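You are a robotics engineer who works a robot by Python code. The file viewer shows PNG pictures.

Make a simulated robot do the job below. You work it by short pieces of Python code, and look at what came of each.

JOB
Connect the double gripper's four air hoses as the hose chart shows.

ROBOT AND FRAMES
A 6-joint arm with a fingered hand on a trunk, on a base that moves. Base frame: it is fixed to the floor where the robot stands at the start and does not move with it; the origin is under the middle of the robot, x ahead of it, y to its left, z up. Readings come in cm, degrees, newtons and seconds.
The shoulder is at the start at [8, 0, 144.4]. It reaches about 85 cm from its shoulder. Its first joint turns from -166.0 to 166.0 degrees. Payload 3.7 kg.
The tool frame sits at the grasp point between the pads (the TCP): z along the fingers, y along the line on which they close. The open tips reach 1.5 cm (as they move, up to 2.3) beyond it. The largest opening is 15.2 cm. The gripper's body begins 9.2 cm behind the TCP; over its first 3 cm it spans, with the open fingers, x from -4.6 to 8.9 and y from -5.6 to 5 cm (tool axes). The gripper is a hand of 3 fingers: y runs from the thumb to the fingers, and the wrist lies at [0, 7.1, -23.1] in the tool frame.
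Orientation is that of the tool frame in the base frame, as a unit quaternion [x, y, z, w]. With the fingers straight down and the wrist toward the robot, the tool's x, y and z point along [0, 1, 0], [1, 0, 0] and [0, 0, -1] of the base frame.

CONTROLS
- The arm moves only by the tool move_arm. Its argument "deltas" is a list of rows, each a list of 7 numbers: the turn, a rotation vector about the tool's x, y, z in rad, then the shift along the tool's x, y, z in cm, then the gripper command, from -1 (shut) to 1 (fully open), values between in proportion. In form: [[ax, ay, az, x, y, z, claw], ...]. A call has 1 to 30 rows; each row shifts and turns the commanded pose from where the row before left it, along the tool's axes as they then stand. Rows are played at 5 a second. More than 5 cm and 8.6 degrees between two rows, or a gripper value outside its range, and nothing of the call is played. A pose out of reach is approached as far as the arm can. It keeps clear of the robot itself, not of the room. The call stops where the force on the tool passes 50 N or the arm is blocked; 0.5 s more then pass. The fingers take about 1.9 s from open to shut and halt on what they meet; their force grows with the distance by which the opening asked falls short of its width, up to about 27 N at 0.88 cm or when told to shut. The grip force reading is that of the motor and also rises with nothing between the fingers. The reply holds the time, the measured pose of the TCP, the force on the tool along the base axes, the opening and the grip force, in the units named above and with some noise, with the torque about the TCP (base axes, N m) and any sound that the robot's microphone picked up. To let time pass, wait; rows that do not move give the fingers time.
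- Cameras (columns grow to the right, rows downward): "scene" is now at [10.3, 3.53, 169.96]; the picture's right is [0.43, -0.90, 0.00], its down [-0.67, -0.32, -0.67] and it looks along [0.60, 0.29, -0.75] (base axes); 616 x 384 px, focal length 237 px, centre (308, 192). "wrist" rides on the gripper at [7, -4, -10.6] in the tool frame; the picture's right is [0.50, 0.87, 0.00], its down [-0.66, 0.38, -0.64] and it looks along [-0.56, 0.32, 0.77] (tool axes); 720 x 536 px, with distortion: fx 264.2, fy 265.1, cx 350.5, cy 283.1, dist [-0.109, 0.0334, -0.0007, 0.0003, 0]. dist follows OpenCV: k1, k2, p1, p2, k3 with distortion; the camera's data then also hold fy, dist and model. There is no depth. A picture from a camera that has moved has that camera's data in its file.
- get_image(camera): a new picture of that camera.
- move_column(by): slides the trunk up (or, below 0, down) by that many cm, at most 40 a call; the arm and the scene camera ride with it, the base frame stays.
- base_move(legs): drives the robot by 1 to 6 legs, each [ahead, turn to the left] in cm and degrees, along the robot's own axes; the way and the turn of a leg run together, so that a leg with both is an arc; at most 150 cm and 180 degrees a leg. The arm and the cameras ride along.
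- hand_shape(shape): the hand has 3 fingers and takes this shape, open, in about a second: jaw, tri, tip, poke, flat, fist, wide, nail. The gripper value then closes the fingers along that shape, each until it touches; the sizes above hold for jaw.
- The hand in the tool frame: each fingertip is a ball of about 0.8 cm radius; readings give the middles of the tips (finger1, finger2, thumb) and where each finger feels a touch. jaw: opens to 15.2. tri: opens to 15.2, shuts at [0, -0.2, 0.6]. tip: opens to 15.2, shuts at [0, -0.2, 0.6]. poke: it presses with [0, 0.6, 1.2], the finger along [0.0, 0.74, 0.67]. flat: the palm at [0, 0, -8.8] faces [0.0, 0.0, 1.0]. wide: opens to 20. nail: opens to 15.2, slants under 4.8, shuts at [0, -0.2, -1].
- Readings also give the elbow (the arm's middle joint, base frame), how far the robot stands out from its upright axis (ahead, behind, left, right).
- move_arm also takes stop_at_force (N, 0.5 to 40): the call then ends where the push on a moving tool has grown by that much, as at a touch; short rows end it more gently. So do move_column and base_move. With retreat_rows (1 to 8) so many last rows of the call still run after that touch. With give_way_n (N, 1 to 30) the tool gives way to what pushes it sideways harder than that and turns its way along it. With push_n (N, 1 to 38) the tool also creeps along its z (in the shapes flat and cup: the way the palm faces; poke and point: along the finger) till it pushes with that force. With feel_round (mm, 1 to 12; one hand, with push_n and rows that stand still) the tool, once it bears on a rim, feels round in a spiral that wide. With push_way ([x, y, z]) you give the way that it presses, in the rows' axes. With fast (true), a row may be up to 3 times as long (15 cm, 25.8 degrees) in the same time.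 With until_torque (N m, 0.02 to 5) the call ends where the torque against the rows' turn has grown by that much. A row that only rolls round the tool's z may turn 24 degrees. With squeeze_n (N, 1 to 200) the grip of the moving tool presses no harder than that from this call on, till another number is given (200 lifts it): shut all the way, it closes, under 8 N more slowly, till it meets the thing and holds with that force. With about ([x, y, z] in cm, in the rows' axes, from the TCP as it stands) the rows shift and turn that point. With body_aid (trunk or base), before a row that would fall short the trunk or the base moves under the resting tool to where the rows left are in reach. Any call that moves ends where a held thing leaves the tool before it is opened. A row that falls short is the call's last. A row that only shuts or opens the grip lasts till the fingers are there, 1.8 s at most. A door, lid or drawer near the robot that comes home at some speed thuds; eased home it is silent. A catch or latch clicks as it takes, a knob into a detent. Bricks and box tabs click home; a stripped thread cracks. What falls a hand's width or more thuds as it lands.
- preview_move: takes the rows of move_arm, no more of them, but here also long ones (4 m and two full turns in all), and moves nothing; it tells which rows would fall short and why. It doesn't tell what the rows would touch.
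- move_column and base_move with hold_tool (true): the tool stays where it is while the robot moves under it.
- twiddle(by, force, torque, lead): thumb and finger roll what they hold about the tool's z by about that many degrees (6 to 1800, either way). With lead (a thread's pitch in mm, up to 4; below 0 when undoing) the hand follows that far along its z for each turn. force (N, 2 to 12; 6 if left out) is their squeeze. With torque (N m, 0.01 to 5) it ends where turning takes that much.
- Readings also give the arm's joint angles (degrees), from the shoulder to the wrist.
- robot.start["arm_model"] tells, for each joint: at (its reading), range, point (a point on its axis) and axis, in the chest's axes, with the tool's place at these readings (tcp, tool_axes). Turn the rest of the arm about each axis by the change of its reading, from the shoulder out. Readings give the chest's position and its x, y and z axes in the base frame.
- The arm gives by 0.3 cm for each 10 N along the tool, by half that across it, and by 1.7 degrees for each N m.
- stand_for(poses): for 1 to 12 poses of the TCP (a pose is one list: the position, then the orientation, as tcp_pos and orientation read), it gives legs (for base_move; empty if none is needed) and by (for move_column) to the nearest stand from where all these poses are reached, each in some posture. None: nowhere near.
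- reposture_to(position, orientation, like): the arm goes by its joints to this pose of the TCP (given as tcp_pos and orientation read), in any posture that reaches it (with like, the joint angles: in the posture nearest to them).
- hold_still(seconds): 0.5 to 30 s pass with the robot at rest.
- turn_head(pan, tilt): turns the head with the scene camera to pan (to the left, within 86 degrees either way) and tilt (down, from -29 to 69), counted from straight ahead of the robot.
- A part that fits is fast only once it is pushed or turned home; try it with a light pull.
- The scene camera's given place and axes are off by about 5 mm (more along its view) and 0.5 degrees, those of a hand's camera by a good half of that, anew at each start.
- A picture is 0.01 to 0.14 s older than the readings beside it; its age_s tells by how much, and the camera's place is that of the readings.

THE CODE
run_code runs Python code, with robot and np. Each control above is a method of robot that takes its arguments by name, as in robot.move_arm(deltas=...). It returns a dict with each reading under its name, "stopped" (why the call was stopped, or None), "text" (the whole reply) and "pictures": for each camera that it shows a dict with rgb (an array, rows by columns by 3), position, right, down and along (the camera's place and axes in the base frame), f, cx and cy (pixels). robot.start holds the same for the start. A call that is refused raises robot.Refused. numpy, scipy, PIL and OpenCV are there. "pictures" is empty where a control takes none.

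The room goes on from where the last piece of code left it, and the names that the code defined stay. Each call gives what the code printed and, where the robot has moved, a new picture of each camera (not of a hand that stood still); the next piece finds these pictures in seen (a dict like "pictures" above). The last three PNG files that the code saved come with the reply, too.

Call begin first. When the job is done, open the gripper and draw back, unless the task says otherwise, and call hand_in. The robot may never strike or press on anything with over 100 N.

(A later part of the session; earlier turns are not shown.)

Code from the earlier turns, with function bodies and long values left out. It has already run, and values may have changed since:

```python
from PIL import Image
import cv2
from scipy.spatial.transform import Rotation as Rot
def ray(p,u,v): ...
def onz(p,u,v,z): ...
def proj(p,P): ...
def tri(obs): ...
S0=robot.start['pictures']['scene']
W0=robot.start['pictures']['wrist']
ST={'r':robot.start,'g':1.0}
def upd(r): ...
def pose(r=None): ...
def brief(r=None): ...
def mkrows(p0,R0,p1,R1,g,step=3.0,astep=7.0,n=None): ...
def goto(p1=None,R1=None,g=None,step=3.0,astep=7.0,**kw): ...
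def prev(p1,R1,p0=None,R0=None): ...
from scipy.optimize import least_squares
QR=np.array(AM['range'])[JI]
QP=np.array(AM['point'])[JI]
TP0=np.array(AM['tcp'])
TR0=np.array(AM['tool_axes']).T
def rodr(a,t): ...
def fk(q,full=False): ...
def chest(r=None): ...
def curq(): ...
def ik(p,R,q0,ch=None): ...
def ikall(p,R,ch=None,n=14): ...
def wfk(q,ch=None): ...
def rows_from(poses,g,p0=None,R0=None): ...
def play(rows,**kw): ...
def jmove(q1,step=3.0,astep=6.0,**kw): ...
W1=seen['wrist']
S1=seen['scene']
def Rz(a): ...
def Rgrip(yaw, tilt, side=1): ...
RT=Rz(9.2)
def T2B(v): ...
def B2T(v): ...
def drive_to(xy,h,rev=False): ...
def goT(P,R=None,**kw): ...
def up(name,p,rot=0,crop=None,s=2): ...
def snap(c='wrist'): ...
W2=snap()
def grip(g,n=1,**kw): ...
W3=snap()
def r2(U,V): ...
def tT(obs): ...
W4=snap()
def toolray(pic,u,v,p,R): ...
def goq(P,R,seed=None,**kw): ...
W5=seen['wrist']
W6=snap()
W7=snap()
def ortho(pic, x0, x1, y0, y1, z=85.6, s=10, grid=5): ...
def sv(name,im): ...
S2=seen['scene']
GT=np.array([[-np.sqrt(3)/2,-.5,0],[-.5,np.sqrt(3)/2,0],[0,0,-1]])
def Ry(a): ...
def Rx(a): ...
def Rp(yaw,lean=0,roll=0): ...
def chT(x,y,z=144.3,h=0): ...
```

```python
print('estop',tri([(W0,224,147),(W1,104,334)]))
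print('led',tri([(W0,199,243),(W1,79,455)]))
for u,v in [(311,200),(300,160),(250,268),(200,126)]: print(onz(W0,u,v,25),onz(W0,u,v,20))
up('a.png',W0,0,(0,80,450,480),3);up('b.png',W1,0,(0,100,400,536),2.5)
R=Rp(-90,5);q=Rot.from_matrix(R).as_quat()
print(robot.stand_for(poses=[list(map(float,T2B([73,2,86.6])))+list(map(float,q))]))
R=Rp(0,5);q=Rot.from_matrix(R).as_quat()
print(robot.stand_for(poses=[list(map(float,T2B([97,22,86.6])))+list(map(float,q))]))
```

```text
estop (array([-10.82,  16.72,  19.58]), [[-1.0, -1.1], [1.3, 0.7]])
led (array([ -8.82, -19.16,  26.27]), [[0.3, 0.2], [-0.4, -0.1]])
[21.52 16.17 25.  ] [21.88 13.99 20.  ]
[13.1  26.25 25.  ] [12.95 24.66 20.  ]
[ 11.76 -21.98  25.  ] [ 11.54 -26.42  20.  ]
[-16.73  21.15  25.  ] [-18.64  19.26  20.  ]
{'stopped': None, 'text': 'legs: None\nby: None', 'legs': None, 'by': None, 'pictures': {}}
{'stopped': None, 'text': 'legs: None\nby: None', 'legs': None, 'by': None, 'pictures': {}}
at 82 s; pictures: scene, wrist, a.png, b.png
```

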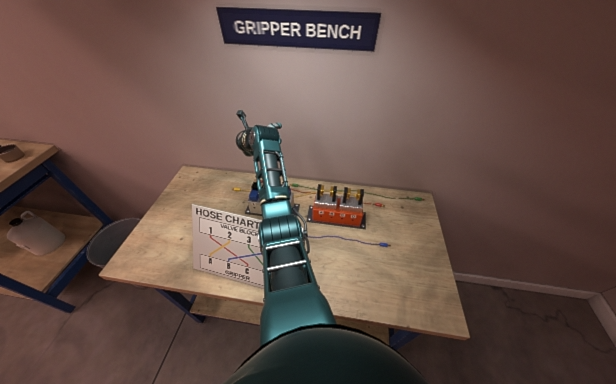

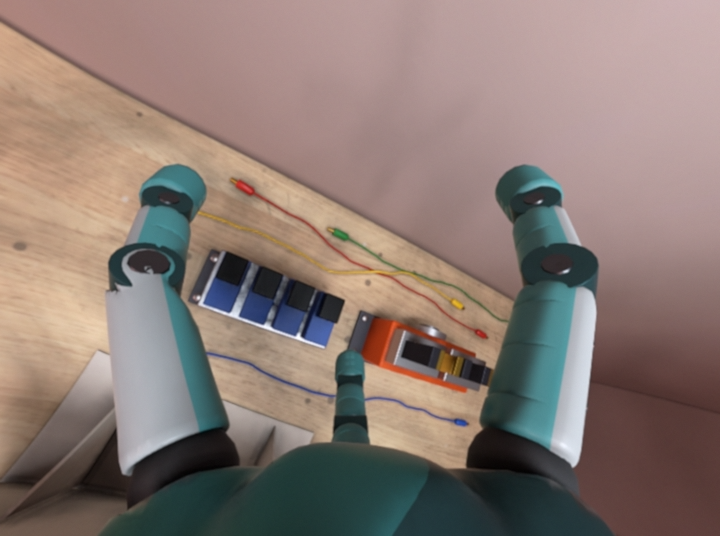

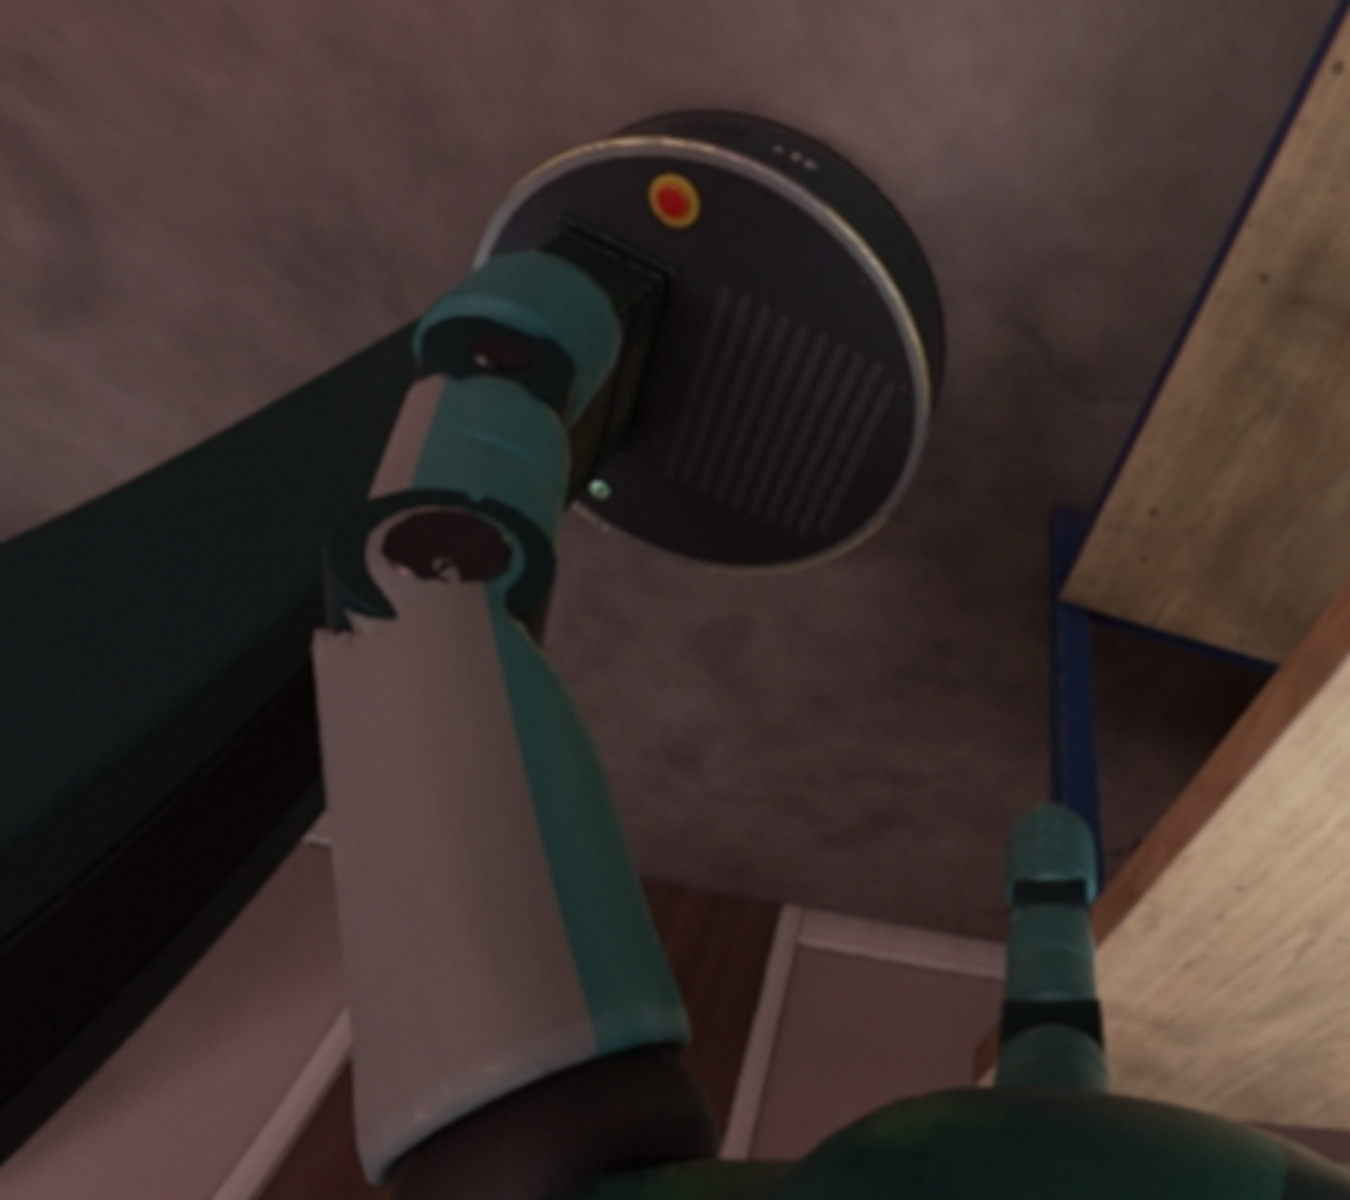

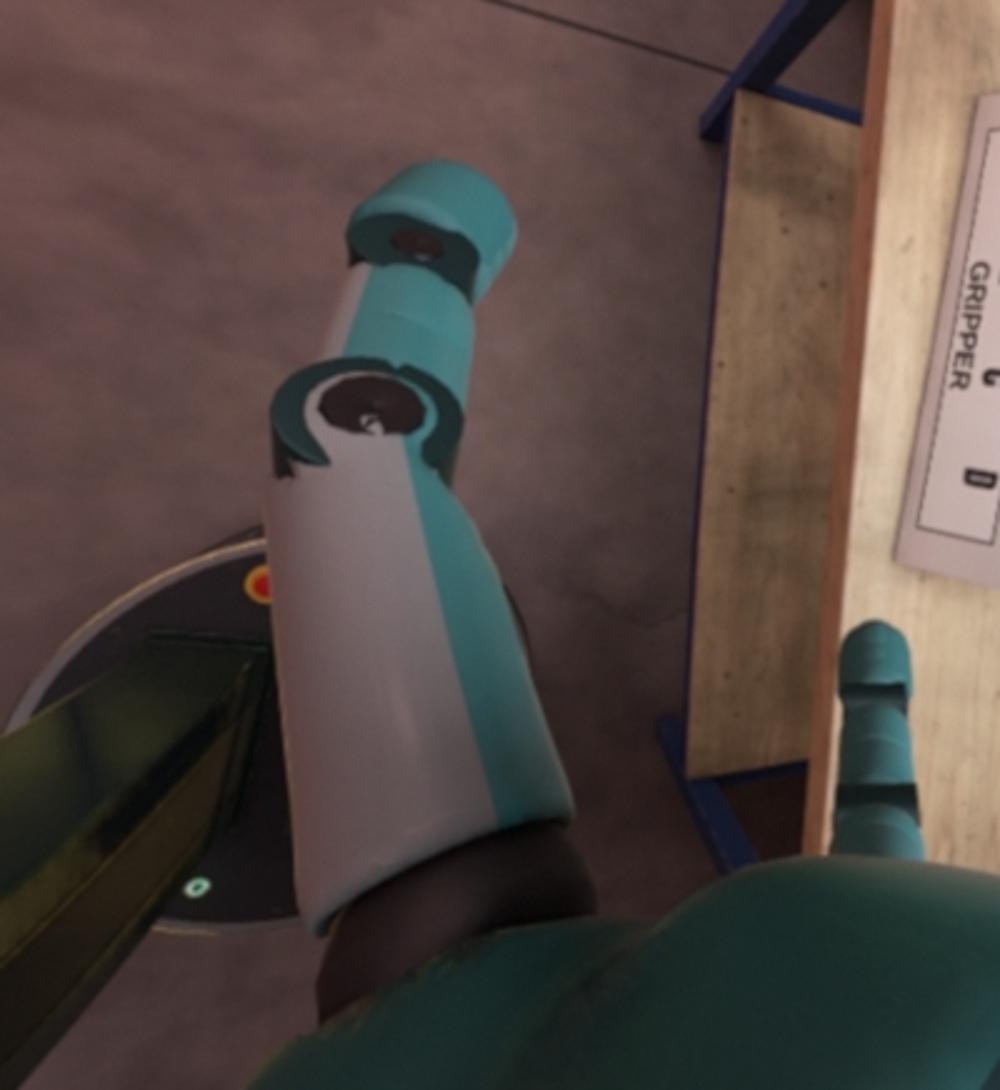

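```python
print(B2T(onz(W1,264,388,0)),B2T(onz(W1,280,154,0)),B2T(onz(W0,1053/3,80+510/3,0)))
print(B2T(onz(S2,80+365/3,150+518/3,0)))
# shelf edge: intersect plane from W1 with rays from S2
def edgeplane(pic,a,b):
    o,d1=ray(pic,*a);o,d2=ray(pic,*b);n=np.cross(d1,d2);return o,n/np.linalg.norm(n)
for z in (15,20,25,30,35):
    print(z,B2T(onz(W1,700/2.5,100+500/2.5,z)),B2T(onz(W0,1200/3,80+290/3,z)),B2T(onz(S2,80+440/3,150+507/3,z)),B2T(onz(S0,220,291,z)))
```

```text
[ 49.83 -15.41   0.  ] [48.89 97.66  0.  ] [ 49.15 -16.39   0.  ]
[49.15 97.88  0.  ]
15 [51.11 30.86 15.  ] [50.95 27.72 15.  ] [50.83 77.59 15.  ] [46.44 70.88 15.  ]
20 [49.81 31.57 20.  ] [49.52 28.89 20.  ] [49.86 75.86 20.  ] [45.29 68.66 20.  ]
25 [48.5  32.27 25.  ] [48.08 30.06 25.  ] [48.89 74.13 25.  ] [44.14 66.43 25.  ]
30 [47.2  32.98 30.  ] [46.64 31.23 30.  ] [47.92 72.4  30.  ] [42.99 64.2  30.  ]
35 [45.89 33.69 35.  ] [45.21 32.4  35.  ] [46.95 70.67 35.  ] [41.83 61.97 35.  ]
at 82 s; pictures: none, as the robot has not moved
```

```python
jmove([10,25,115,20,-92,70]);
drive_to(T2B([19,29,0]),9.2)
upd(robot.turn_head(pan=0,tilt=55));brief()
for n,P,R in [('pick',[73,2,86.6],Rp(-90,5)),('insB',[76,23.6,90.8],Rp(0,10)),('ins1',[77,57,90.8],Rp(0,10)),('insD',[77,15,90.8],Rp(0,10)),('pickL',[62,15,86.6],Rp(90,5)),('pick180',[62,15,86.6],Rp(180,5))]:
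    print('  ',n,ikall(T2B(P),R,n=6))
```

```text
jmove err [ 0.05 -0.42  0.04] [ 0.7 -0.3  0.   0.6  0.4 -0.9]
[[0, 34.81269429376832], [11.295145101245453, 0], [0, -35.71269429376832]] None [13.93, 31.73, 9.6] [18.82 29.09  0.  ]
{'stopped': None, 'clock': 91.2, 'tcp_pos': [78.94, 31.69, 119.11], 'orientation': [0.848, 0.07, 0.476, 0.222], 'force': [0.6, -0.1, 0.5], 'opening': 15.11, 'grip_force': 0.0, 'joint angles': [10.5, 24.9, 0.0, 114.9, 20.2, -91.8, 69.5]}
   pick []
   insB [array([  -0.35,   20.25,   76.  ,  -37.16,  -68.7 , -110.81])]
   ins1 []
   insD [array([  11.14,   23.63,   70.57,  -32.18,  -60.5 , -119.93])]
   pickL [array([ 34.77,   8.64,  84.97,  40.23, -78.78, 114.45])]
   pick180 []
at 91 s; pictures: scene, wrist
```

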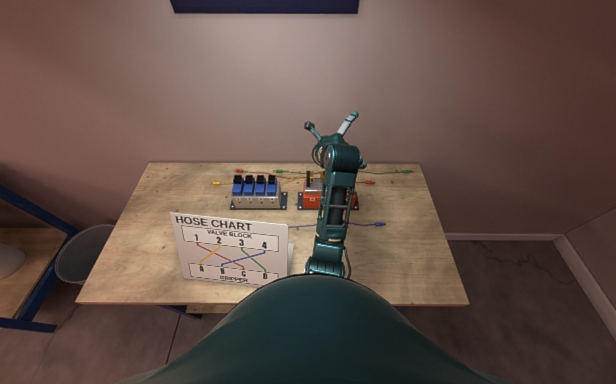

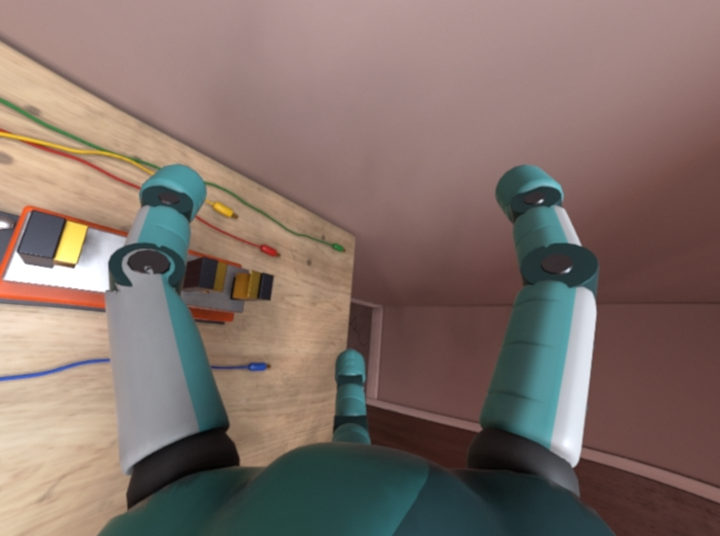

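```python
def GTk(k):
    d={'f1':np.array([-np.sqrt(3)/2,-.5,0]),'th':np.array([0,1.,0]),'f2':np.array([np.sqrt(3)/2,-.5,0])}[k]
    gz=np.array([0,0,-1.]);return np.array([d,np.cross(gz,d),gz])
def Rp(yaw,lean=0,k='f1',roll=0):
    return RT@Rz(yaw)@Rx(roll)@Ry(-lean)@GTk(k)
# analytic-ish IK: elbow-up, wrist pitch negative
WT=TR0.T@(QP[4]-TP0)
def ikn(P,R,ch=None):
    cp,cR=ch or chest()
    w=cR.T@(T2B(P)+R@WT-cp)
    d=w-np.array([8,0,0]);q1=-np.degrees(np.arctan2(d[1],d[0]));h=np.hypot(d[0],d[1]);D=np.hypot(h,d[2])
    L1=np.hypot(3.5,34.12);L2=np.hypot(3.5,26.17)
    if D>L1+L2-0.02: return None,D
    a=np.arccos((L1**2+D**2-L2**2)/(2*L1*D));e=np.arccos((L1**2+L2**2-D**2)/(2*L1*L2))
    a1=np.arctan2(3.5,34.12);a2=np.arctan2(3.5,26.17)
    q2=np.degrees(np.arctan2(h,-d[2])-a-a1);q4=np.degrees(np.pi-e+a1+a2)
    _,Rw=fk(np.array([q1,q2,q4,0,0,0]));Rl=cR.T@R
    _,Rz0=fk(np.zeros(6))
    A=Rw@Rz0.T  # arm rotation
    M=A.T@Rl@Rz0.T # = Rz(-q5) Ry(-q6) Rz(-q7)
    e1,e2,e3=Rot.from_matrix(M).as_euler('ZYZ',degrees=True)
    return np.array([q1,q2,q4,-e1,-e2,-e3]),D
q,D=ikn([76,23.6,90.8],Rp(0,10));print(q,D,WT)
def marg(q): 
    return None if q is None else float(np.min(np.minimum(q-QR[:,0],QR[:,1]-q)))
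def table(P,R,xy=None,zs=(147,144,140,136,132,128,124,120)):
    cp,cR=chest();out=[]
    for z in zs:
        c=cp.copy();c[2]=z
        if xy is not None: c[:2]=T2B([xy[0],xy[1],0])[:2]
        q,D=ikn(P,R,(c,cR));out.append('%d:%s'%(z,'-' if q is None else '%.0f(e%.0f)'%(marg(q),q[2])))
    return ' '.join(out)
for k in ('th','f1','f2'):
    print(k)
    for n,P,y,l in [('pick',[73,2,86.6],-90,5),('insB',[77,23.6,90.8],0,10),('insD',[77,15,90.8],0,10),('ins4',[77,44,90.8],0,10),('ins1',[77,57,90.8],0,10),('p0',[62,15,86.6],0,5),('p90',[62,15,86.6],90,5),('p180',[62,15,86.6],180,5),('p-90',[62,15,86.6],-90,5)]:
        print('  ',n,table(P,Rp(y,l,k)))
```

```text
[  -0.3    20.26   76.01  -37.14  -68.66 -110.87] 52.04579627146919 [ -0.     7.07 -23.06]
th
   pick 147:- 144:- 140:- 136:- 132:10(e28) 128:1(e42) 124:-6(e49) 120:-12(e54)
   insB 147:- 144:- 140:-3(e42) 136:-13(e52) 132:-21(e60) 128:-28(e65) 124:-34(e68) 120:-39(e70)
   insD 147:- 144:- 140:6(e26) 136:-7(e43) 132:-15(e51) 128:-23(e57) 124:-29(e61) 120:-34(e64)
   ins4 147:- 144:- 140:8(e23) 136:-6(e41) 132:-15(e51) 128:-22(e57) 124:-28(e61) 120:-34(e63)
   ins1 147:- 144:- 140:- 136:- 132:- 128:- 124:-5(e23) 120:-13(e31)
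   p0 147:-0(e58) 144:-7(e67) 140:-16(e77) 136:-24(e84) 132:-32(e91) 128:-39(e96) 124:-45(e100) 120:-50(e103)
   p90 147:34(e78) 144:29(e85) 140:22(e93) 136:15(e100) 132:8(e106) 128:1(e111) 124:-5(e115) 120:-11(e119)
   p180 147:22(e85) 144:20(e92) 140:17(e100) 136:15(e107) 132:13(e113) 128:11(e118) 124:8(e122) 120:0(e126)
   p-90 147:13(e67) 144:7(e75) 140:-1(e84) 136:-7(e91) 132:-14(e97) 128:-19(e102) 124:-24(e106) 120:-29(e109)
f1
   pick 147:- 144:- 140:- 136:- 132:- 128:2(e37) 124:-5(e46) 120:-10(e52)
   insB 147:52(e66) 144:47(e74) 140:40(e82) 136:33(e89) 132:27(e94) 128:21(e98) 124:15(e102) 120:10(e104)
   insD 147:56(e64) 144:52(e71) 140:47(e80) 136:40(e86) 132:33(e92) 128:26(e96) 124:20(e100) 120:15(e102)
   ins4 147:41(e46) 144:35(e56) 140:29(e66) 136:23(e74) 132:17(e80) 128:12(e84) 124:8(e88) 120:4(e90)
   ins1 147:- 144:- 140:- 136:25(e40) 132:19(e50) 128:14(e57) 124:9(e62) 120:5(e65)
   p0 147:47(e88) 144:44(e95) 140:39(e103) 136:35(e111) 132:28(e117) 128:20(e123) 124:12(e127) 120:4(e131)
   p90 147:41(e78) 144:36(e86) 140:29(e94) 136:23(e102) 132:16(e108) 128:10(e113) 124:4(e117) 120:-2(e121)
   p180 147:4(e41) 144:-5(e54) 140:-14(e65) 136:-22(e74) 132:-29(e81) 128:-35(e86) 124:-40(e91) 120:-44(e94)
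   p-90 147:5(e57) 144:-1(e66) 140:-9(e76) 136:-15(e84) 132:-21(e90) 128:-26(e96) 124:-30(e100) 120:-33(e103)
f2
   pick 147:-3(e41) 144:-5(e53) 140:-6(e65) 136:-7(e74) 132:-8(e81) 128:-7(e86) 124:-7(e91) 120:-6(e94)
   insB 147:44(e61) 144:39(e69) 140:32(e77) 136:26(e84) 132:21(e90) 128:15(e94) 124:10(e97) 120:5(e100)
   insD 147:41(e47) 144:35(e57) 140:29(e67) 136:23(e75) 132:17(e80) 128:12(e85) 124:8(e89) 120:4(e91)
   ins4 147:55(e63) 144:51(e71) 140:46(e79) 136:40(e86) 132:33(e92) 128:27(e96) 124:21(e99) 120:15(e102)
   ins1 147:42(e44) 144:38(e54) 140:33(e65) 136:30(e72) 132:28(e78) 128:25(e83) 124:23(e87) 120:22(e89)
   p0 147:27(e76) 144:22(e84) 140:16(e92) 136:10(e100) 132:4(e106) 128:-1(e111) 124:-6(e116) 120:-11(e119)
   p90 147:0(e39) 144:-9(e52) 140:-19(e64) 136:-28(e73) 132:-36(e80) 128:-43(e86) 124:-50(e90) 120:-56(e93)
   p180 147:16(e60) 144:10(e68) 140:3(e78) 136:-3(e86) 132:-8(e92) 128:-13(e98) 124:-17(e102) 120:-21(e105)
   p-90 147:10(e89) 144:7(e96) 140:5(e104) 136:3(e111) 132:1(e118) 128:-1(e123) 124:-3(e128) 120:-5(e132)
at 91 s; pictures: none, as the robot has not moved
```

```python
def hand_spheres(g):
    r=0.8+(g+1)/2*7.6
    S=[]
    for a in (30,150,270):
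        d=np.array([np.cos(np.radians(a)),np.sin(np.radians(a)),0])
        kr=4.8+(r-1.55)*0.35
        for rr,z,rad in [(r,0.6,.8),(r+0.9 if r<5 else r,-1.4,.9),((r+kr)/2+.3,-2.8,.9),(kr,-4.2,1.1),((kr+3.8)/2,-6.7,1.1),(3.8,-9.3,1.3)]:
            S.append(list(d*rr+[0,0,z])+[rad])
    S+=[[0,0,-12,4.9],[0,0,-15,4.6],[7.2,-4.1,-11.2,2.4],[0,3,-18.5,4.5],[0,7.1,-23.1,5.0]]
    return np.array(S)
BOX=dict(table=([44,-22,80],[105.5,105,85.3]),wall=([106.5,-200,0],[120,200,250]),grip=([80.2,11,85],[88.5,32,94.2]),gripjaw=([80.8,11.5,94],[88,31.5,97]),gripfing=([82,11.5,97],[86.5,31.5,103.8]),valve=([80,41,85],[88.5,60.5,94.5]),valve2=([80.4,41.5,94],[88,60,97]),valve3=([84,41.5,97],[88,60,99]))
def sd_box(p,lo,hi):
    d=np.maximum(np.array(lo)-p,p-np.array(hi));return np.linalg.norm(np.maximum(d,0),axis=-1)+np.minimum(d.max(-1),0)
CH=[]
for s in np.linspace(0,1,19):
    b=np.array([48.1,36.6,85.3])*(1-s)+np.array([51.5,72.4,85.3])*s;t=np.array([61.2,35.2,108])*(1-s)+np.array([64.6,71,108])*s
    for u in np.linspace(0,1,14): CH.append(b*(1-u)+t*u)
    if s in(np.linspace(0,1,19)[[3,4,14,15]]):
        f=np.array([64.3,35.3,85.3])*(1-s)+np.array([67.7,71,85.3])*s
        for u in np.linspace(0,1,10): CH.append(f*(1-u)+(b*.4+t*.6)*u)
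CH=np.array(CH)
def clear(q,ch=None,g=None):
    cp,cR=ch or chest();g=ST['g'] if g is None else g
    a,b,pts=fk(q,True);S=hand_spheres(g)
    P=a+S[:,:3]@b.T;rad=list(S[:,3])
    fa=[pts[2]*(1-s)+pts[3]*s for s in (0,.5)]+[pts[3]*(1-s)+pts[4]*s for s in (0,.25,.5,.75)]
    P=np.vstack([P,fa]);rad=np.array(rad+[5.5,5]+[4.3]*4)
    P=B2T(cp+P@cR.T)
    out={n:float((sd_box(P,*bx)-rad).min()) for n,bx in BOX.items()}
    out['chart']=float((np.linalg.norm(P[:,None]-CH[None],axis=2).min(1)-rad).min())
    return out
def pathclear(qs,ch=None,g=None):
    cs=[clear(q,ch,g) for q in qs];return {n:round(min(c[n] for c in cs),1) for n in cs[0] if min(c[n] for c in cs)<6}
def tq(P,R):
    q,D=ikn(P,R)
    assert q is not None,'too far %.1f'%D
    assert marg(q)>0.5,'limit %s'%q
    return q
def J(P,R,minc=1.0,**kw):
    q1=tq(P,R);q0=curq();c=pathclear([q0+(q1-q0)*s for s in np.linspace(0,1,30)]);print('J clear',c)
    assert not c or min(c.values())>minc
    jmove(q1,**kw)
    p,Rn=pose()
    if np.linalg.norm(p-T2B(P))>0.15: goT(P,R)
def L(P,R=None,minc=0.5,chk=True,**kw):
    p0,R0=pose();R=R0 if R is None else R;P=np.array(P,float);P0=B2T(p0)
    rv=Rot.from_matrix(R0.T@R).as_rotvec()
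    qs=[tq(P0+(P-P0)*s,R0@Rot.from_rotvec(rv*s).as_matrix()) for s in np.linspace(0.05,1,20)]
    if chk:
        c=pathclear(qs,g=kw.get('g'))
        if c and min(c.values())<=minc: raise Exception('clearance %s'%c)
    return goT(P,R,**kw)
def here(): 
    p,R=pose();return B2T(p)
grip(-0.6)
J([66,14,112],Rp(0,30,'f1'))
L([62,12,92],Rp(0,0,'f1'));brief();print(here())
L([62,12,87.6],chk=False,stop_at_force=3,step=1)
r=L([62,12,86.0],chk=False,stop_at_force=2.5,step=0.1)
r=upd(robot.hold_still(seconds=1));print(r['text'])
```

```text
J clear {}
jmove err [-0.11  0.01 -0.01] [ 0.1  -0.23 -0.01  0.28  0.58 -0.28]
{'stopped': None, 'clock': 104.4, 'tcp_pos': [59.38, 21.77, 91.98], 'orientation': [-0.332, 0.943, 0.002, -0.001], 'force': [-0.3, -0.7, -0.2], 'opening': 2.92, 'grip_force': 0.0, 'joint angles': [19.8, 6.9, 0.0, 100.1, -25.6, -76.3, -139.8]}
[62.1  12.   91.98]
STOP stopped in row 14: the force on the tool changed by as much as was asked; the commanded pose now lies on the row's line, as far along as the tool got
off by [-0.13 -0.12  0.58] 0.2
clock: 110.9
tcp_pos: [59.15, 21.64, 86.58]
orientation: [-0.332, 0.943, 0.002, -0.001]
force: [-0.3, 0.0, 0.0]
mean force: [-0.14, -0.18, 0.64]
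moment: [-0.01, -0.01, 0.02]
opening: 2.96
grip_force: 0.1
shape: jaw
fingertips: [[2.0, 1.22, 0.56], [-1.96, 1.14, 0.63], [0.04, -2.29, 0.61]]
joint angles: [19.8, 6.0, 0.0, 89.2, -27.4, -65.7, -134.2]
elbow: [28.73, 32.07, 110.89]
trunk travel left (down, up): [-80.4, 3.6]
robot x, y, heading: [13.93, 31.73, 9.6]
stands out: [48.0, 26.8, 30.4, 30.4]
chest position: [13.94, 31.75, 144.33]
chest axes: [[0.9859, 0.1672, 0.0], [-0.1672, 0.9859, 0.0], [0.0, 0.0, 1.0]]
head pan, tilt: [0.1, 54.9]
at 111 s; pictures: scene, wrist
```

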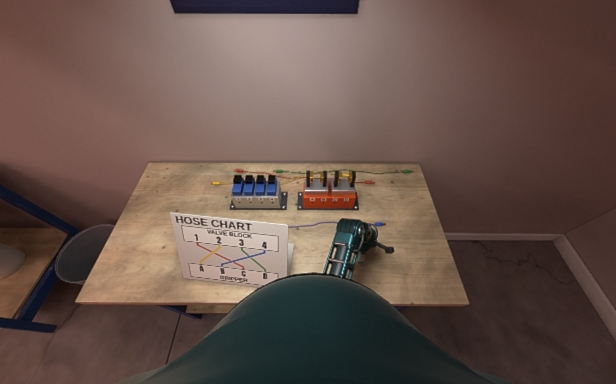

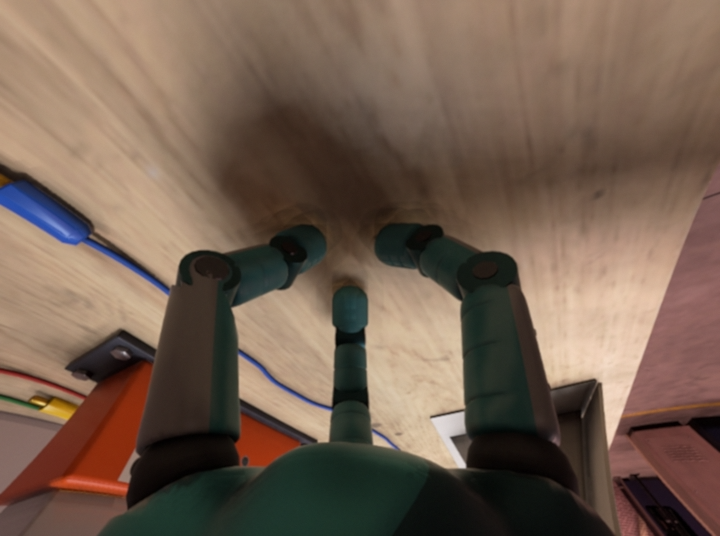

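```python
ZT=85.15
L([62,12,92],chk=False);grip(1)
def shot():
    upd(robot.hold_still(seconds=0.5))
    r=robot.get_image(camera='wrist');w=dict(r['pictures']['wrist'])
    p,R=pose();w['p']=p;w['R']=R
    return w
CAL=[]
for P,y,l in [([62,12,90],0,0),([66,12,94],0,10),([66,18,96],20,20),([64,8,91],45,0),([64,8,93],90,0),([64,6,90],130,0),([62,8,98],90,5),([64,12,92],-30,5),([68,20,91],-15,10)]:
    L(P,Rp(y,l,'f1'));CAL.append(shot())
for w in CAL: print(w['R'].T@(w['position']-w['p']),w['R'].T@w['along'])
sv('a.png',np.vstack([np.hstack([cv2.resize(CAL[i*3+j]['rgb'],(480,357)) for j in range(3)]) for i in range(3)]))
```

```text
off by [0.2  0.21 0.08] 0.3
Traceback (most recent call last):
  File "code26", line 11, in <module>
    L(P,Rp(y,l,'f1'));CAL.append(shot())
    ~^^^^^^^^^^^^^^^^
  File "code25", line 49, in L
    qs=[tq(P0+(P-P0)*s,R0@Rot.from_rotvec(rv*s).as_matrix()) for s in np.linspace(0.05,1,20)]
        ~~^^^^^^^^^^^^^^^^^^^^^^^^^^^^^^^^^^^^^^^^^^^^^^^^^^
  File "code25", line 38, in tq
    assert marg(q)>0.5,'limit %s'%q
           ^^^^^^^^^^^
AssertionError: limit [  26.17    3.01  105.96    4.41  -61.33 -172.55]
at 118 s; pictures: scene, wrist
```

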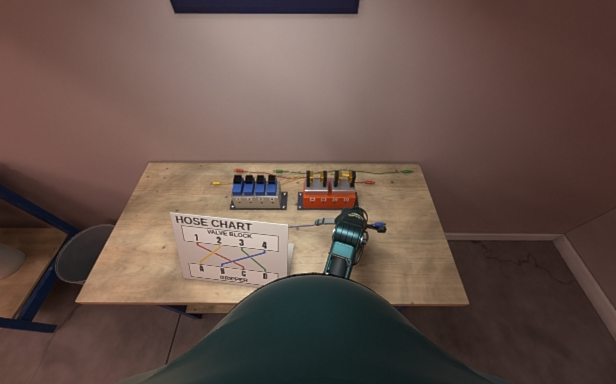

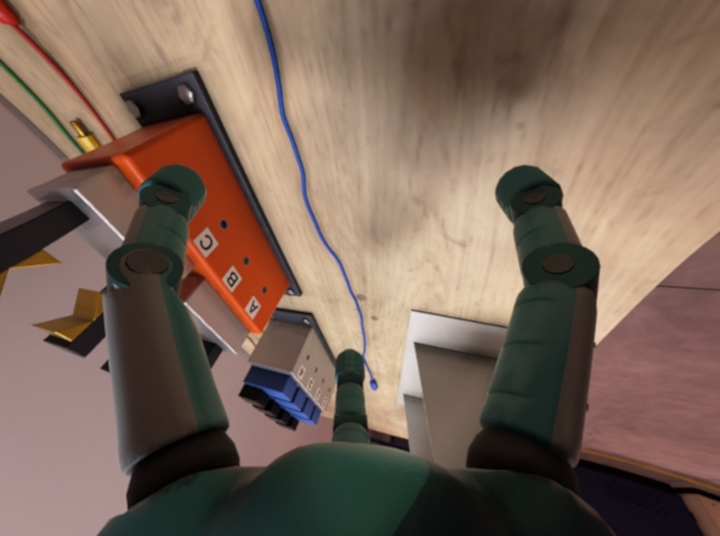

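```python
for P,y,l in [([68,20,91],-15,10),([64,12,92],-30,5),([64,14,91],-60,0),([66,14,90],-85,0),([67,18,96],-60,15)]:
    try:
        L(P,Rp(y,l,'f1'));CAL.append(shot())
    except Exception as e: print(P,y,e)
for w in CAL: print(w['R'].T@(w['position']-w['p']),(w['R'].T@w['along']).round(4).tolist())
CC=CAL+[CAL[0]]*9
sv('a.png',np.vstack([np.hstack([cv2.resize(CC[i*3+j]['rgb'],(480,357)) for j in range(3)]) for i in range(3)]))
```

```text
[66, 14, 90] -85 limit [  14.07   28.99   62.07  -33.47 -114.62  -58.98]
off by [0.23 0.2  0.02] 0.2
[  6.85  -3.94 -10.61] [-0.558, 0.3216, 0.7649]
[  6.84  -4.1  -10.79] [-0.5562, 0.3223, 0.7661]
[  7.07  -4.07 -10.7 ] [-0.556, 0.3229, 0.7659]
[  6.94  -3.99 -10.64] [-0.5579, 0.3206, 0.7655]
[  6.97  -4.02 -10.72] [-0.5577, 0.3198, 0.7659]
[  7.02  -3.97 -10.55] [-0.5576, 0.3224, 0.7649]
[  7.    -4.07 -10.71] [-0.5564, 0.3224, 0.7658]
at 125 s; pictures: scene, wrist, a.png
```

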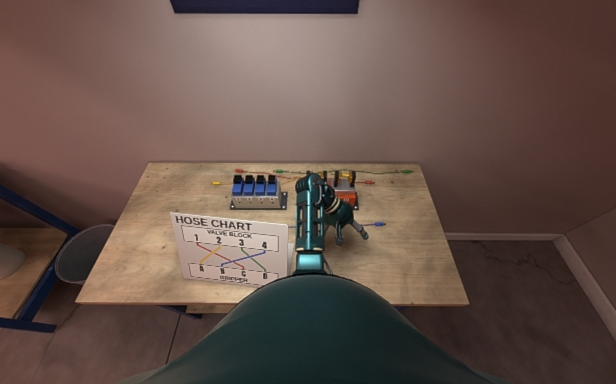

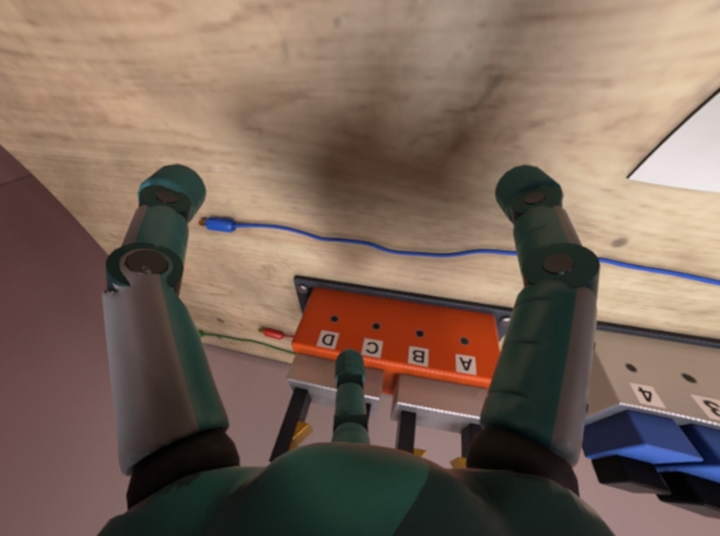

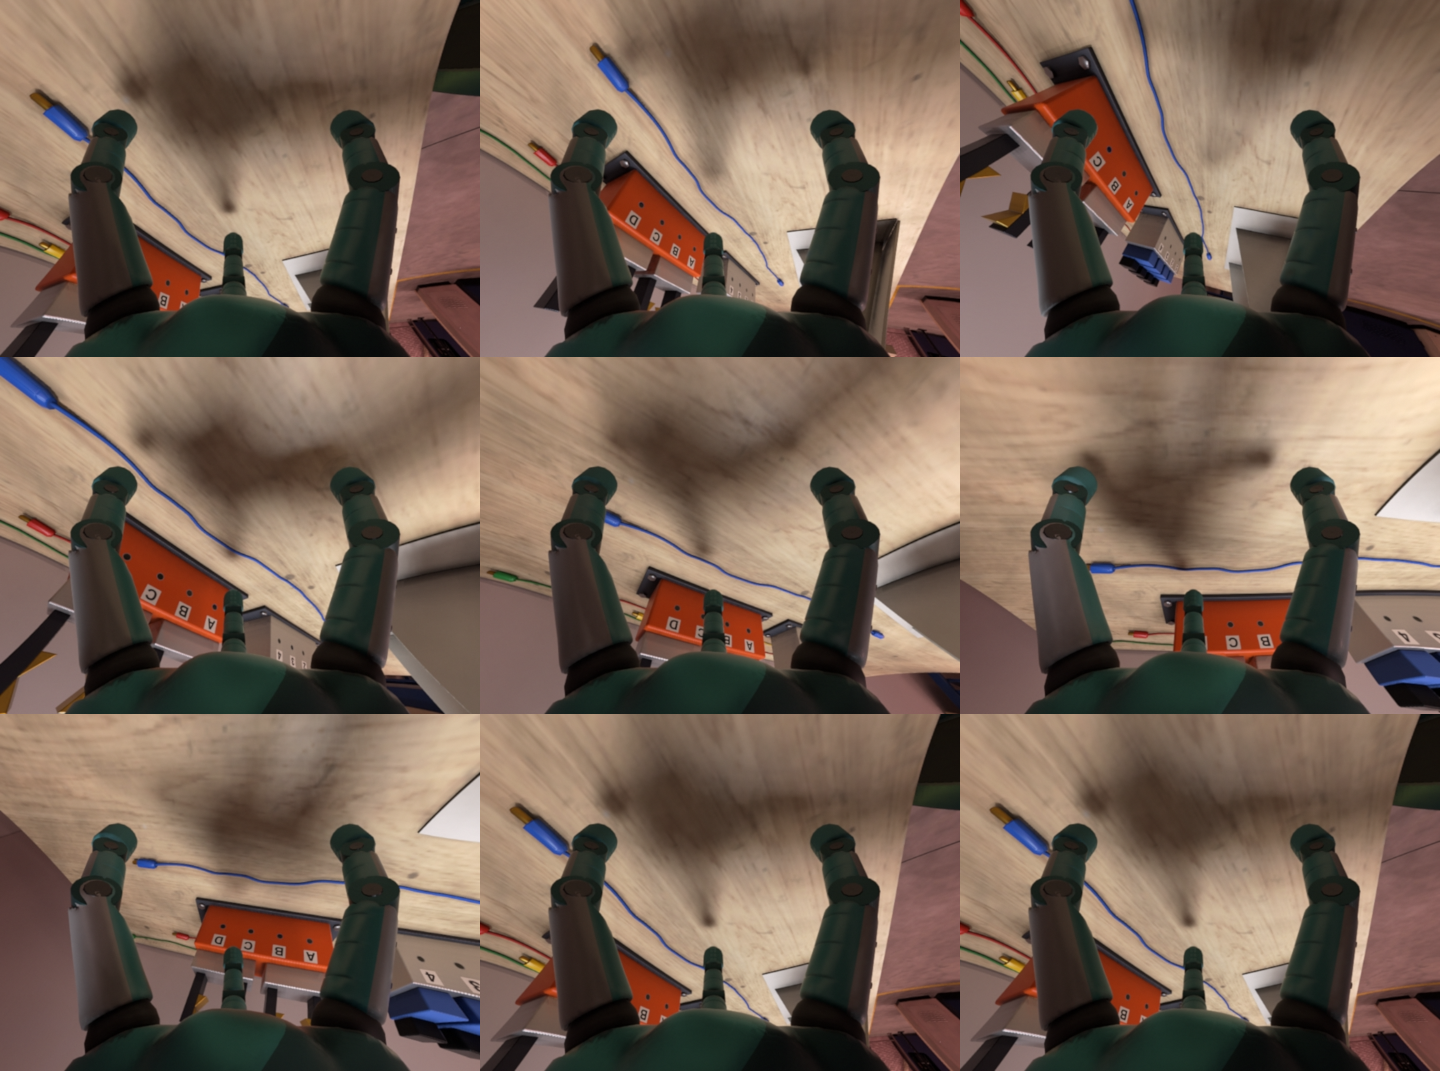

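```python
for i in range(5):
    r=robot.get_image(camera='wrist');w=r['pictures']['wrist'];print(w['position'].tolist(),w['along'].tolist(),r.get('tcp_pos'))
for i in range(5):
    r=upd(robot.hold_still(seconds=0.5));print(r['tcp_pos'],r['orientation'],r['joint angles'],r['chest position'])
```

```text
[53.87, 29.37, 105.31] [0.7514, -0.0417, -0.6585] None
[53.87, 29.37, 105.31] [0.7514, -0.0417, -0.6585] None
[53.87, 29.37, 105.31] [0.7514, -0.0417, -0.6585] None
[53.87, 29.37, 105.31] [0.7514, -0.0417, -0.6585] None
[53.87, 29.37, 105.31] [0.7514, -0.0417, -0.6585] None
[63.5, 28.63, 95.98] [0.18, 0.975, -0.084, 0.098] [0.2, 19.7, 0.0, 86.4, -51.6, -114.0, -73.8] [13.97, 31.69, 144.34]
[63.5, 28.63, 95.98] [0.18, 0.975, -0.084, 0.098] [0.2, 19.7, 0.0, 86.4, -51.6, -114.0, -73.8] [13.98, 31.69, 144.34]
[63.5, 28.63, 95.97] [0.18, 0.975, -0.084, 0.098] [0.2, 19.6, 0.0, 86.4, -51.6, -114.0, -73.8] [13.98, 31.69, 144.34]
[63.5, 28.63, 95.98] [0.18, 0.975, -0.084, 0.098] [0.2, 19.7, 0.0, 86.4, -51.6, -114.0, -73.8] [13.98, 31.69, 144.34]
[63.5, 28.63, 95.98] [0.18, 0.975, -0.084, 0.098] [0.2, 19.7, 0.0, 86.4, -51.6, -114.0, -73.8] [13.98, 31.69, 144.34]
at 128 s; pictures: scene, wrist
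```

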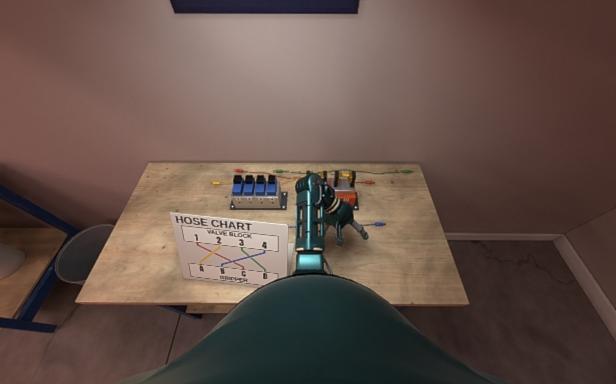

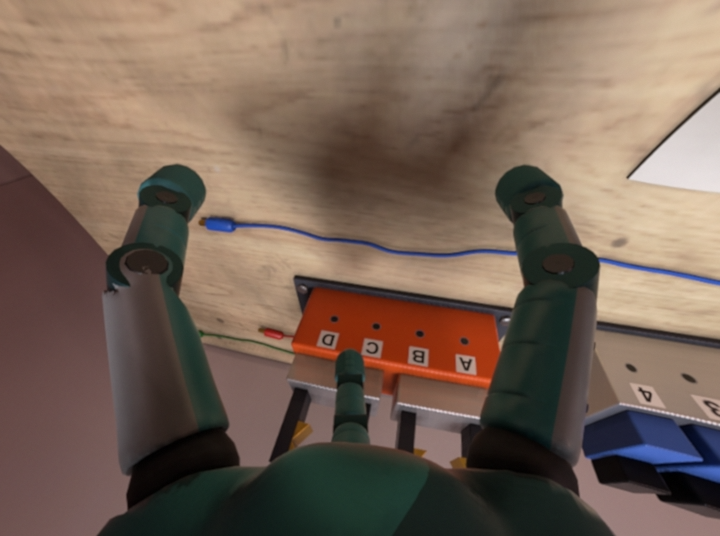

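```python
from scipy import ndimage as ndi
def faceview(pic,X,y0,y1,z0,z1,s=40):
    ys=np.arange(y1,y0,-1/s);zs=np.arange(z1,z0,-1/s)
    Z,Y=np.meshgrid(zs,ys,indexing='ij')
    P=np.stack([np.full(Y.size,X),Y.ravel(),Z.ravel()],1)@RT.T
    m=proj(pic,P).reshape(Y.shape+(2,)).astype(np.float32)
    return cv2.remap(pic['rgb'],m[...,0],m[...,1],cv2.INTER_CUBIC)
def findport(pic,P,h=1.2,s=40):
    c=T2B(P)-pic['position']
    if c@pic['along']<0.45*np.linalg.norm(c): return None,None
    im=faceview(pic,P[0],P[1]-h,P[1]+h,P[2]-h,P[2]+h,s)
    red=im[...,0].astype(float)
    g=ndi.gaussian_filter(red,0.2*s)-ndi.gaussian_filter(red,0.6*s)
    n=im.shape[0];m=int(0.45*s);g2=g[m:-m,m:-m];i,j=np.unravel_index(g2.argmin(),g2.shape);i+=m;j+=m
    yy,xx=np.mgrid[:n,:im.shape[1]]
    for it in range(3):
        rr=np.hypot(yy-i,xx-j)/s
        ring=(rr>0.62)&(rr<0.8)
        bg=np.median(red[ring]);mn=red[rr<0.25].min()
        w=np.clip((bg-red)/(bg-mn+1e-6)-0.25,0,1)*(rr<0.62)
        if w.sum()==0: return None,im
        i=(w*yy).sum()/w.sum();j=(w*xx).sum()/w.sum()
    ok=red[ring].std()<0.13*bg and mn<0.65*bg
    Q=np.array([P[0],P[1]+h-j/s,P[2]+h-i/s])
    im=im.copy();cv2.circle(im,(int(j),int(i)),3,(0,255,0) if ok else (0,0,255),-1)
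    return (Q if ok else None),im
PORT={'A':[80.3,28.05,90.1],'B':[80.3,23.65,90.1],'C':[80.3,19.25,90.1],'D':[80.3,14.85,90.1]}
q=tT([(CAL[6],631,367),(W2,*r2(459,426))]);print(q)
for i,n in enumerate('4321'): PORT[n]=[80.3,q[0][1]+4.4*i,90.1]
ALL=CAL+[W2,W3,W4,W5]
OBS=[];rows=[]
for i,w in enumerate(ALL):
    row=[]
    for n in PORT:
        Q,im=findport(w,PORT[n])
        row.append(np.zeros((96,96,3),np.uint8) if im is None else im[:96,:96])
        if Q is not None: OBS.append((i,n,proj(w,T2B(Q))[0]))
    rows.append(np.hstack(row))
sv('a.png',np.vstack(rows));print(len(OBS))
```

```text
(array([79.93, 43.29, 90.43]), [[-0.0, 0.1], [0.0, -0.0]])
49
at 128 s; pictures: a.png
```

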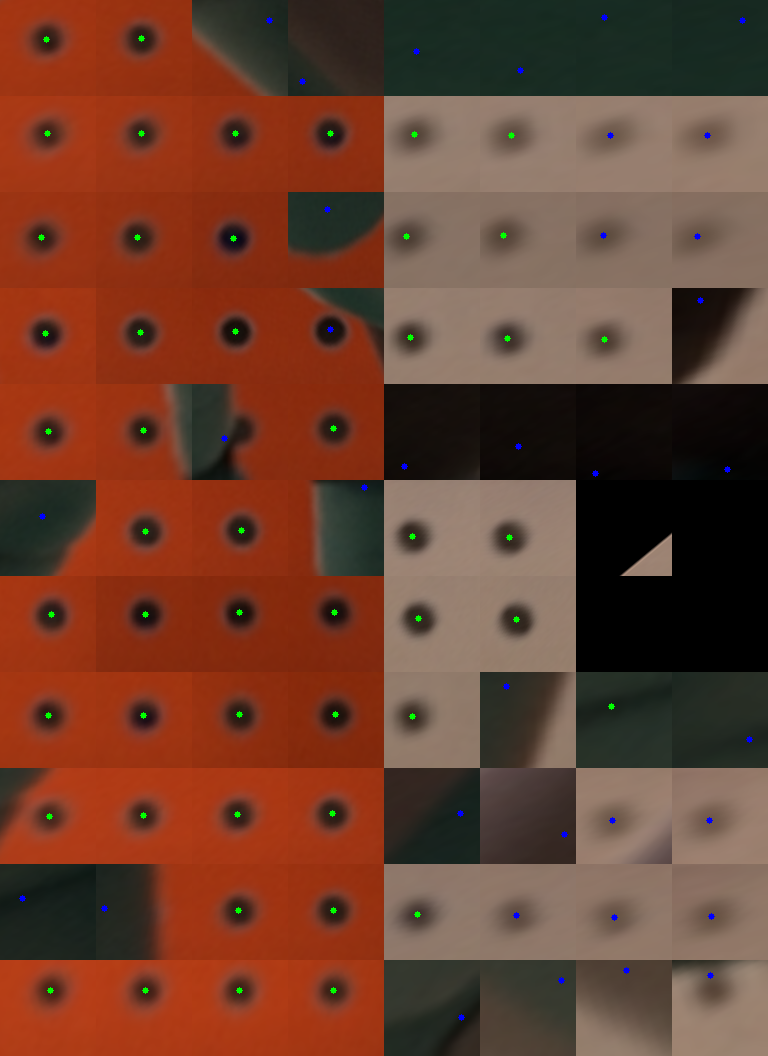

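```python
OBS=[o for o in OBS if not(o[0]==7 and o[1]=='2')]
# table features via SIFT on ortho views
sift=cv2.SIFT_create(contrastThreshold=0.01)
FE=[]
for w in ALL:
    im=ortho(w,48,80,-12,34,z=ZT,s=14,grid=0);g=cv2.cvtColor(im,cv2.COLOR_RGB2GRAY).astype(np.float32)
    a=im.astype(int);mask=((a[...,0]>a[...,1]+8)&(a[...,0]<a[...,1]*1.5)&(a[...,0]>110)).astype(np.uint8);mask=cv2.erode(mask,np.ones((15,15),np.uint8))
    hp=cv2.GaussianBlur(g,(0,0),1.2)/(cv2.GaussianBlur(g,(0,0),10)+1)
    FE.append((hp,mask))
TOBS=[]
for i in range(len(ALL)):
  for j in range(i+1,len(ALL)):
    h1,m1=FE[i];h2,m2=FE[j]
    for v in range(30,h1.shape[0]-30,30):
      for u in range(30,h1.shape[1]-30,30):
        if m1[v-20:v+21,u-20:u+21].all() and m2[v-28:v+29,u-28:u+29].all():
            res=cv2.matchTemplate(h2[v-28:v+29,u-28:u+29],h1[v-20:v+21,u-20:u+21],cv2.TM_CCOEFF_NORMED)
            a,b=np.unravel_index(res.argmax(),res.shape)
            if res.max()>0.8 and 1<a<15 and 1<b<15:
                cy=2*res[a,b]-res[a-1,b]-res[a+1,b];cx=2*res[a,b]-res[a,b-1]-res[a,b+1]
                if min(cx,cy)<0.012: continue
                da=(res[a+1,b]-res[a-1,b])/(2*cy);db=(res[a,b+1]-res[a,b-1])/(2*cx)
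                P1=T2B([80-v/14,34-u/14,ZT]);P2=T2B([80-(v+a-8+da)/14,34-(u+b-8+db)/14,ZT])
                TOBS.append((i,j,proj(ALL[i],P1)[0],proj(ALL[j],P2)[0]))
print(len(TOBS))
def camfix(w,x):
    C=np.stack([w['right'],w['down'],w['along']],1);C2=C@Rot.from_rotvec(x[3:6]).as_matrix()
    o=dict(w);o['position']=w['position']+C@x[:3];o['right'],o['down'],o['along']=C2.T;return o
names=list(PORT)
rng=np.random.default_rng(0);TS=[TOBS[k] for k in rng.permutation(len(TOBS))[:200]]
def resid(x):
    cams=[camfix(w,x) for w in ALL];r=[]
    PP=ports(x)
    for i,n,uv in OBS: r+=list(proj(cams[i],T2B(PP[n]))[0]-uv)
    for i,j,a,b in TS: r+=list(0.5*(proj(cams[j],onz(cams[i],*a,x[14]))[0]-b))
    r+=list(x[:3]/0.3*0.3)+list(np.degrees(x[3:6])/0.3*0.3)+[(x[14]-ZT)/0.1*0.3]
    return np.array(r)
def ports(x):
    PP={}
    for k,n in enumerate('DCBA'): PP[n]=np.array([x[6]+x[13]*(k-1.5)*x[12],x[7]+(k-1.5)*x[12],x[8]])
    for k,n in enumerate('4321'): PP[n]=np.array([x[9]+x[13]*(k-1.5)*x[12],x[10]+(k-1.5)*x[12],x[11]])
    return PP
x0=np.r_[np.zeros(6),80.3,21.45,90.2,80.3,50,90.2,4.4,0,ZT]
s=least_squares(resid,x0,loss='soft_l1',f_scale=0.5,x_scale=np.r_[[.1]*3,[.005]*3,[.1]*7,.005,.1])
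print(s.x.round(3).tolist(),np.degrees(s.x[3:6]));r=resid(s.x);print(np.sqrt(np.mean(r[:2*len(OBS)]**2)),np.sqrt(np.mean(resid(x0)[:2*len(OBS)]**2)),np.median(np.abs(r[2*len(OBS):]))*2)
print(ports(s.x))
```

```text
450
[-0.043, -0.075, 0.145, 0.009, 0.008, 0.002, 80.206, 21.546, 89.831, 80.218, 50.564, 89.676, 4.365, -0.007, 84.915] [0.5  0.46 0.11]
0.6948236233442133 1.1480250938208325 0.5800031469390774
{'D': array([80.25, 15.  , 89.83]), 'C': array([80.22, 19.36, 89.83]), 'B': array([80.19, 23.73, 89.83]), 'A': array([80.16, 28.09, 89.83]), '4': array([80.26, 44.02, 89.68]), '3': array([80.23, 48.38, 89.68]), '2': array([80.2 , 52.75, 89.68]), '1': array([80.17, 57.11, 89.68])}
at 128 s; pictures: none, as the robot has not moved
```

```python
CT=np.mean([w['R'].T@np.stack([w['right'],w['down'],w['along']],1) for w in CAL],0);U,_,Vt=np.linalg.svd(CT);CT=U@Vt
CP=np.array([7,-4.04,-10.6])
print(CT.T.round(4).tolist())
def fromtcp(w):
    o=dict(w);o['position']=w['p']+w['R']@CP;o['right'],o['down'],o['along']=(w['R']@CT).T;return o
ALL0=ALL;OBS0=OBS
OBS=[o for o in OBS0 if o[0]<7];TS=[t for t in TOBS if t[1]<7][:250];print(len(TS))
for nm,A in (('cam',CAL),('tcp',[fromtcp(w) for w in CAL])):
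    ALL=A
    s=least_squares(resid,x0,loss='soft_l1',f_scale=0.5,x_scale=np.r_[[.1]*3,[.005]*3,[.1]*7,.005,.1])
    print(nm,s.x.round(3).tolist(),np.degrees(s.x[3:6]));r=resid(s.x);print(np.sqrt(np.mean(r[:2*len(OBS)]**2)),np.median(np.abs(r[2*len(OBS):]))*2)
    print([(o[0],o[1],r[2*k:2*k+2].round(1).tolist()) for k,o in enumerate(OBS)])
```

```text
[[0.5004, 0.8658, 0.0003], [-0.6628, 0.3832, -0.6433], [-0.5571, 0.3217, 0.7656]]
160
cam [-0.008, -0.074, 0.131, 0.007, 0.005, 0.001, 80.176, 21.486, 89.943, 80.257, 50.486, 89.677, 4.34, -0.012, 85.011] [0.42 0.27 0.05]
0.7337444566870733 0.5187938704025896
[(0, 'A', [-0.0, -0.2]), (0, 'B', [-0.3, -0.3]), (1, 'A', [0.5, -0.5]), (1, 'B', [0.3, -0.7]), (1, 'C', [0.2, -0.7]), (1, 'D', [0.2, -0.7]), (1, '4', [-0.0, -0.6]), (1, '3', [0.0, -0.5]), (2, 'A', [0.0, 0.2]), (2, 'B', [-0.2, 0.1]), (2, 'C', [-0.4, 0.1]), (2, '4', [-0.1, 0.1]), (2, '3', [0.0, 0.0]), (3, 'A', [-0.3, 0.4]), (3, 'B', [-0.5, 0.1]), (3, 'C', [-0.6, -0.1]), (3, '4', [-0.1, 0.4]), (3, '3', [-0.0, 0.5]), (3, '2', [0.1, 0.7]), (4, 'A', [0.1, 1.2]), (4, 'B', [-0.1, 1.1]), (4, 'D', [-0.1, 1.1]), (5, 'B', [0.2, 1.8]), (5, 'C', [0.4, 1.9]), (5, '4', [-0.3, 0.6]), (5, '3', [-0.5, 0.6]), (6, 'A', [0.2, -1.6]), (6, 'B', [0.2, -1.3]), (6, 'C', [0.4, -1.1]), (6, 'D', [0.7, -0.8]), (6, '4', [0.6, -2.1]), (6, '3', [0.3, -2.4])]
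tcp [0.056, 0.042, -0.179, 0.007, 0.001, 0.005, 80.235, 21.443, 90.05, 80.384, 50.458, 89.944, 4.385, 0.002, 85.014] [0.37 0.04 0.31]
0.6485776400210951 0.502418693265156
[(0, 'A', [0.6, -0.8]), (0, 'B', [0.9, -1.1]), (1, 'A', [-0.3, 0.3]), (1, 'B', [-0.3, 0.1]), (1, 'C', [-0.4, 0.1]), (1, 'D', [-0.4, 0.1]), (1, '4', [-0.2, 0.2]), (1, '3', [-0.2, 0.3]), (2, 'A', [0.2, 0.0]), (2, 'B', [0.1, -0.0]), (2, 'C', [0.0, 0.0]), (2, '4', [0.5, 0.1]), (2, '3', [0.6, 0.0]), (3, 'A', [-0.4, 0.3]), (3, 'B', [-0.2, 0.1]), (3, 'C', [0.1, -0.0]), (3, '4', [-0.5, 0.4]), (3, '3', [-0.5, 0.5]), (3, '2', [-0.5, 0.7]), (4, 'A', [-0.4, 0.9]), (4, 'B', [-0.5, 0.8]), (4, 'D', [-0.5, 0.5]), (5, 'B', [0.5, 0.1]), (5, 'C', [0.8, 0.0]), (5, '4', [-0.2, 0.0]), (5, '3', [-0.3, 0.2]), (6, 'A', [0.0, -1.6]), (6, 'B', [-0.0, -1.4]), (6, 'C', [0.1, -1.4]), (6, 'D', [0.2, -1.3]), (6, '4', [0.3, -2.0]), (6, '3', [0.3, -2.2])]
at 128 s; pictures: none, as the robot has not moved
```

```python
XC=np.array([-0.02,-0.06,0.1,0.007,0.005,0.001])
def shot(wait=True):
    if wait: upd(robot.hold_still(seconds=0.5))
    r=robot.get_image(camera='wrist');w=camfix(dict(r['pictures']['wrist']),XC)
    w['p'],w['R']=pose()
    return w
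PORT={n:np.array([80.25,y,89.95]) for n,y in zip('DCBA4321',[14.9,19.3,23.7,28.1,43.9,48.3,52.7,57.1])}
ims=[ortho(camfix(w,XC),70,76,-2.5,6,z=85.85,s=55,grid=1) for w in (CAL[0],CAL[1],CAL[3],CAL[6],W2,W3)]
sv('a.png',np.vstack([np.hstack(ims[:3]),np.hstack(ims[3:])]))
```

```text
at 128 s; pictures: a.png
```

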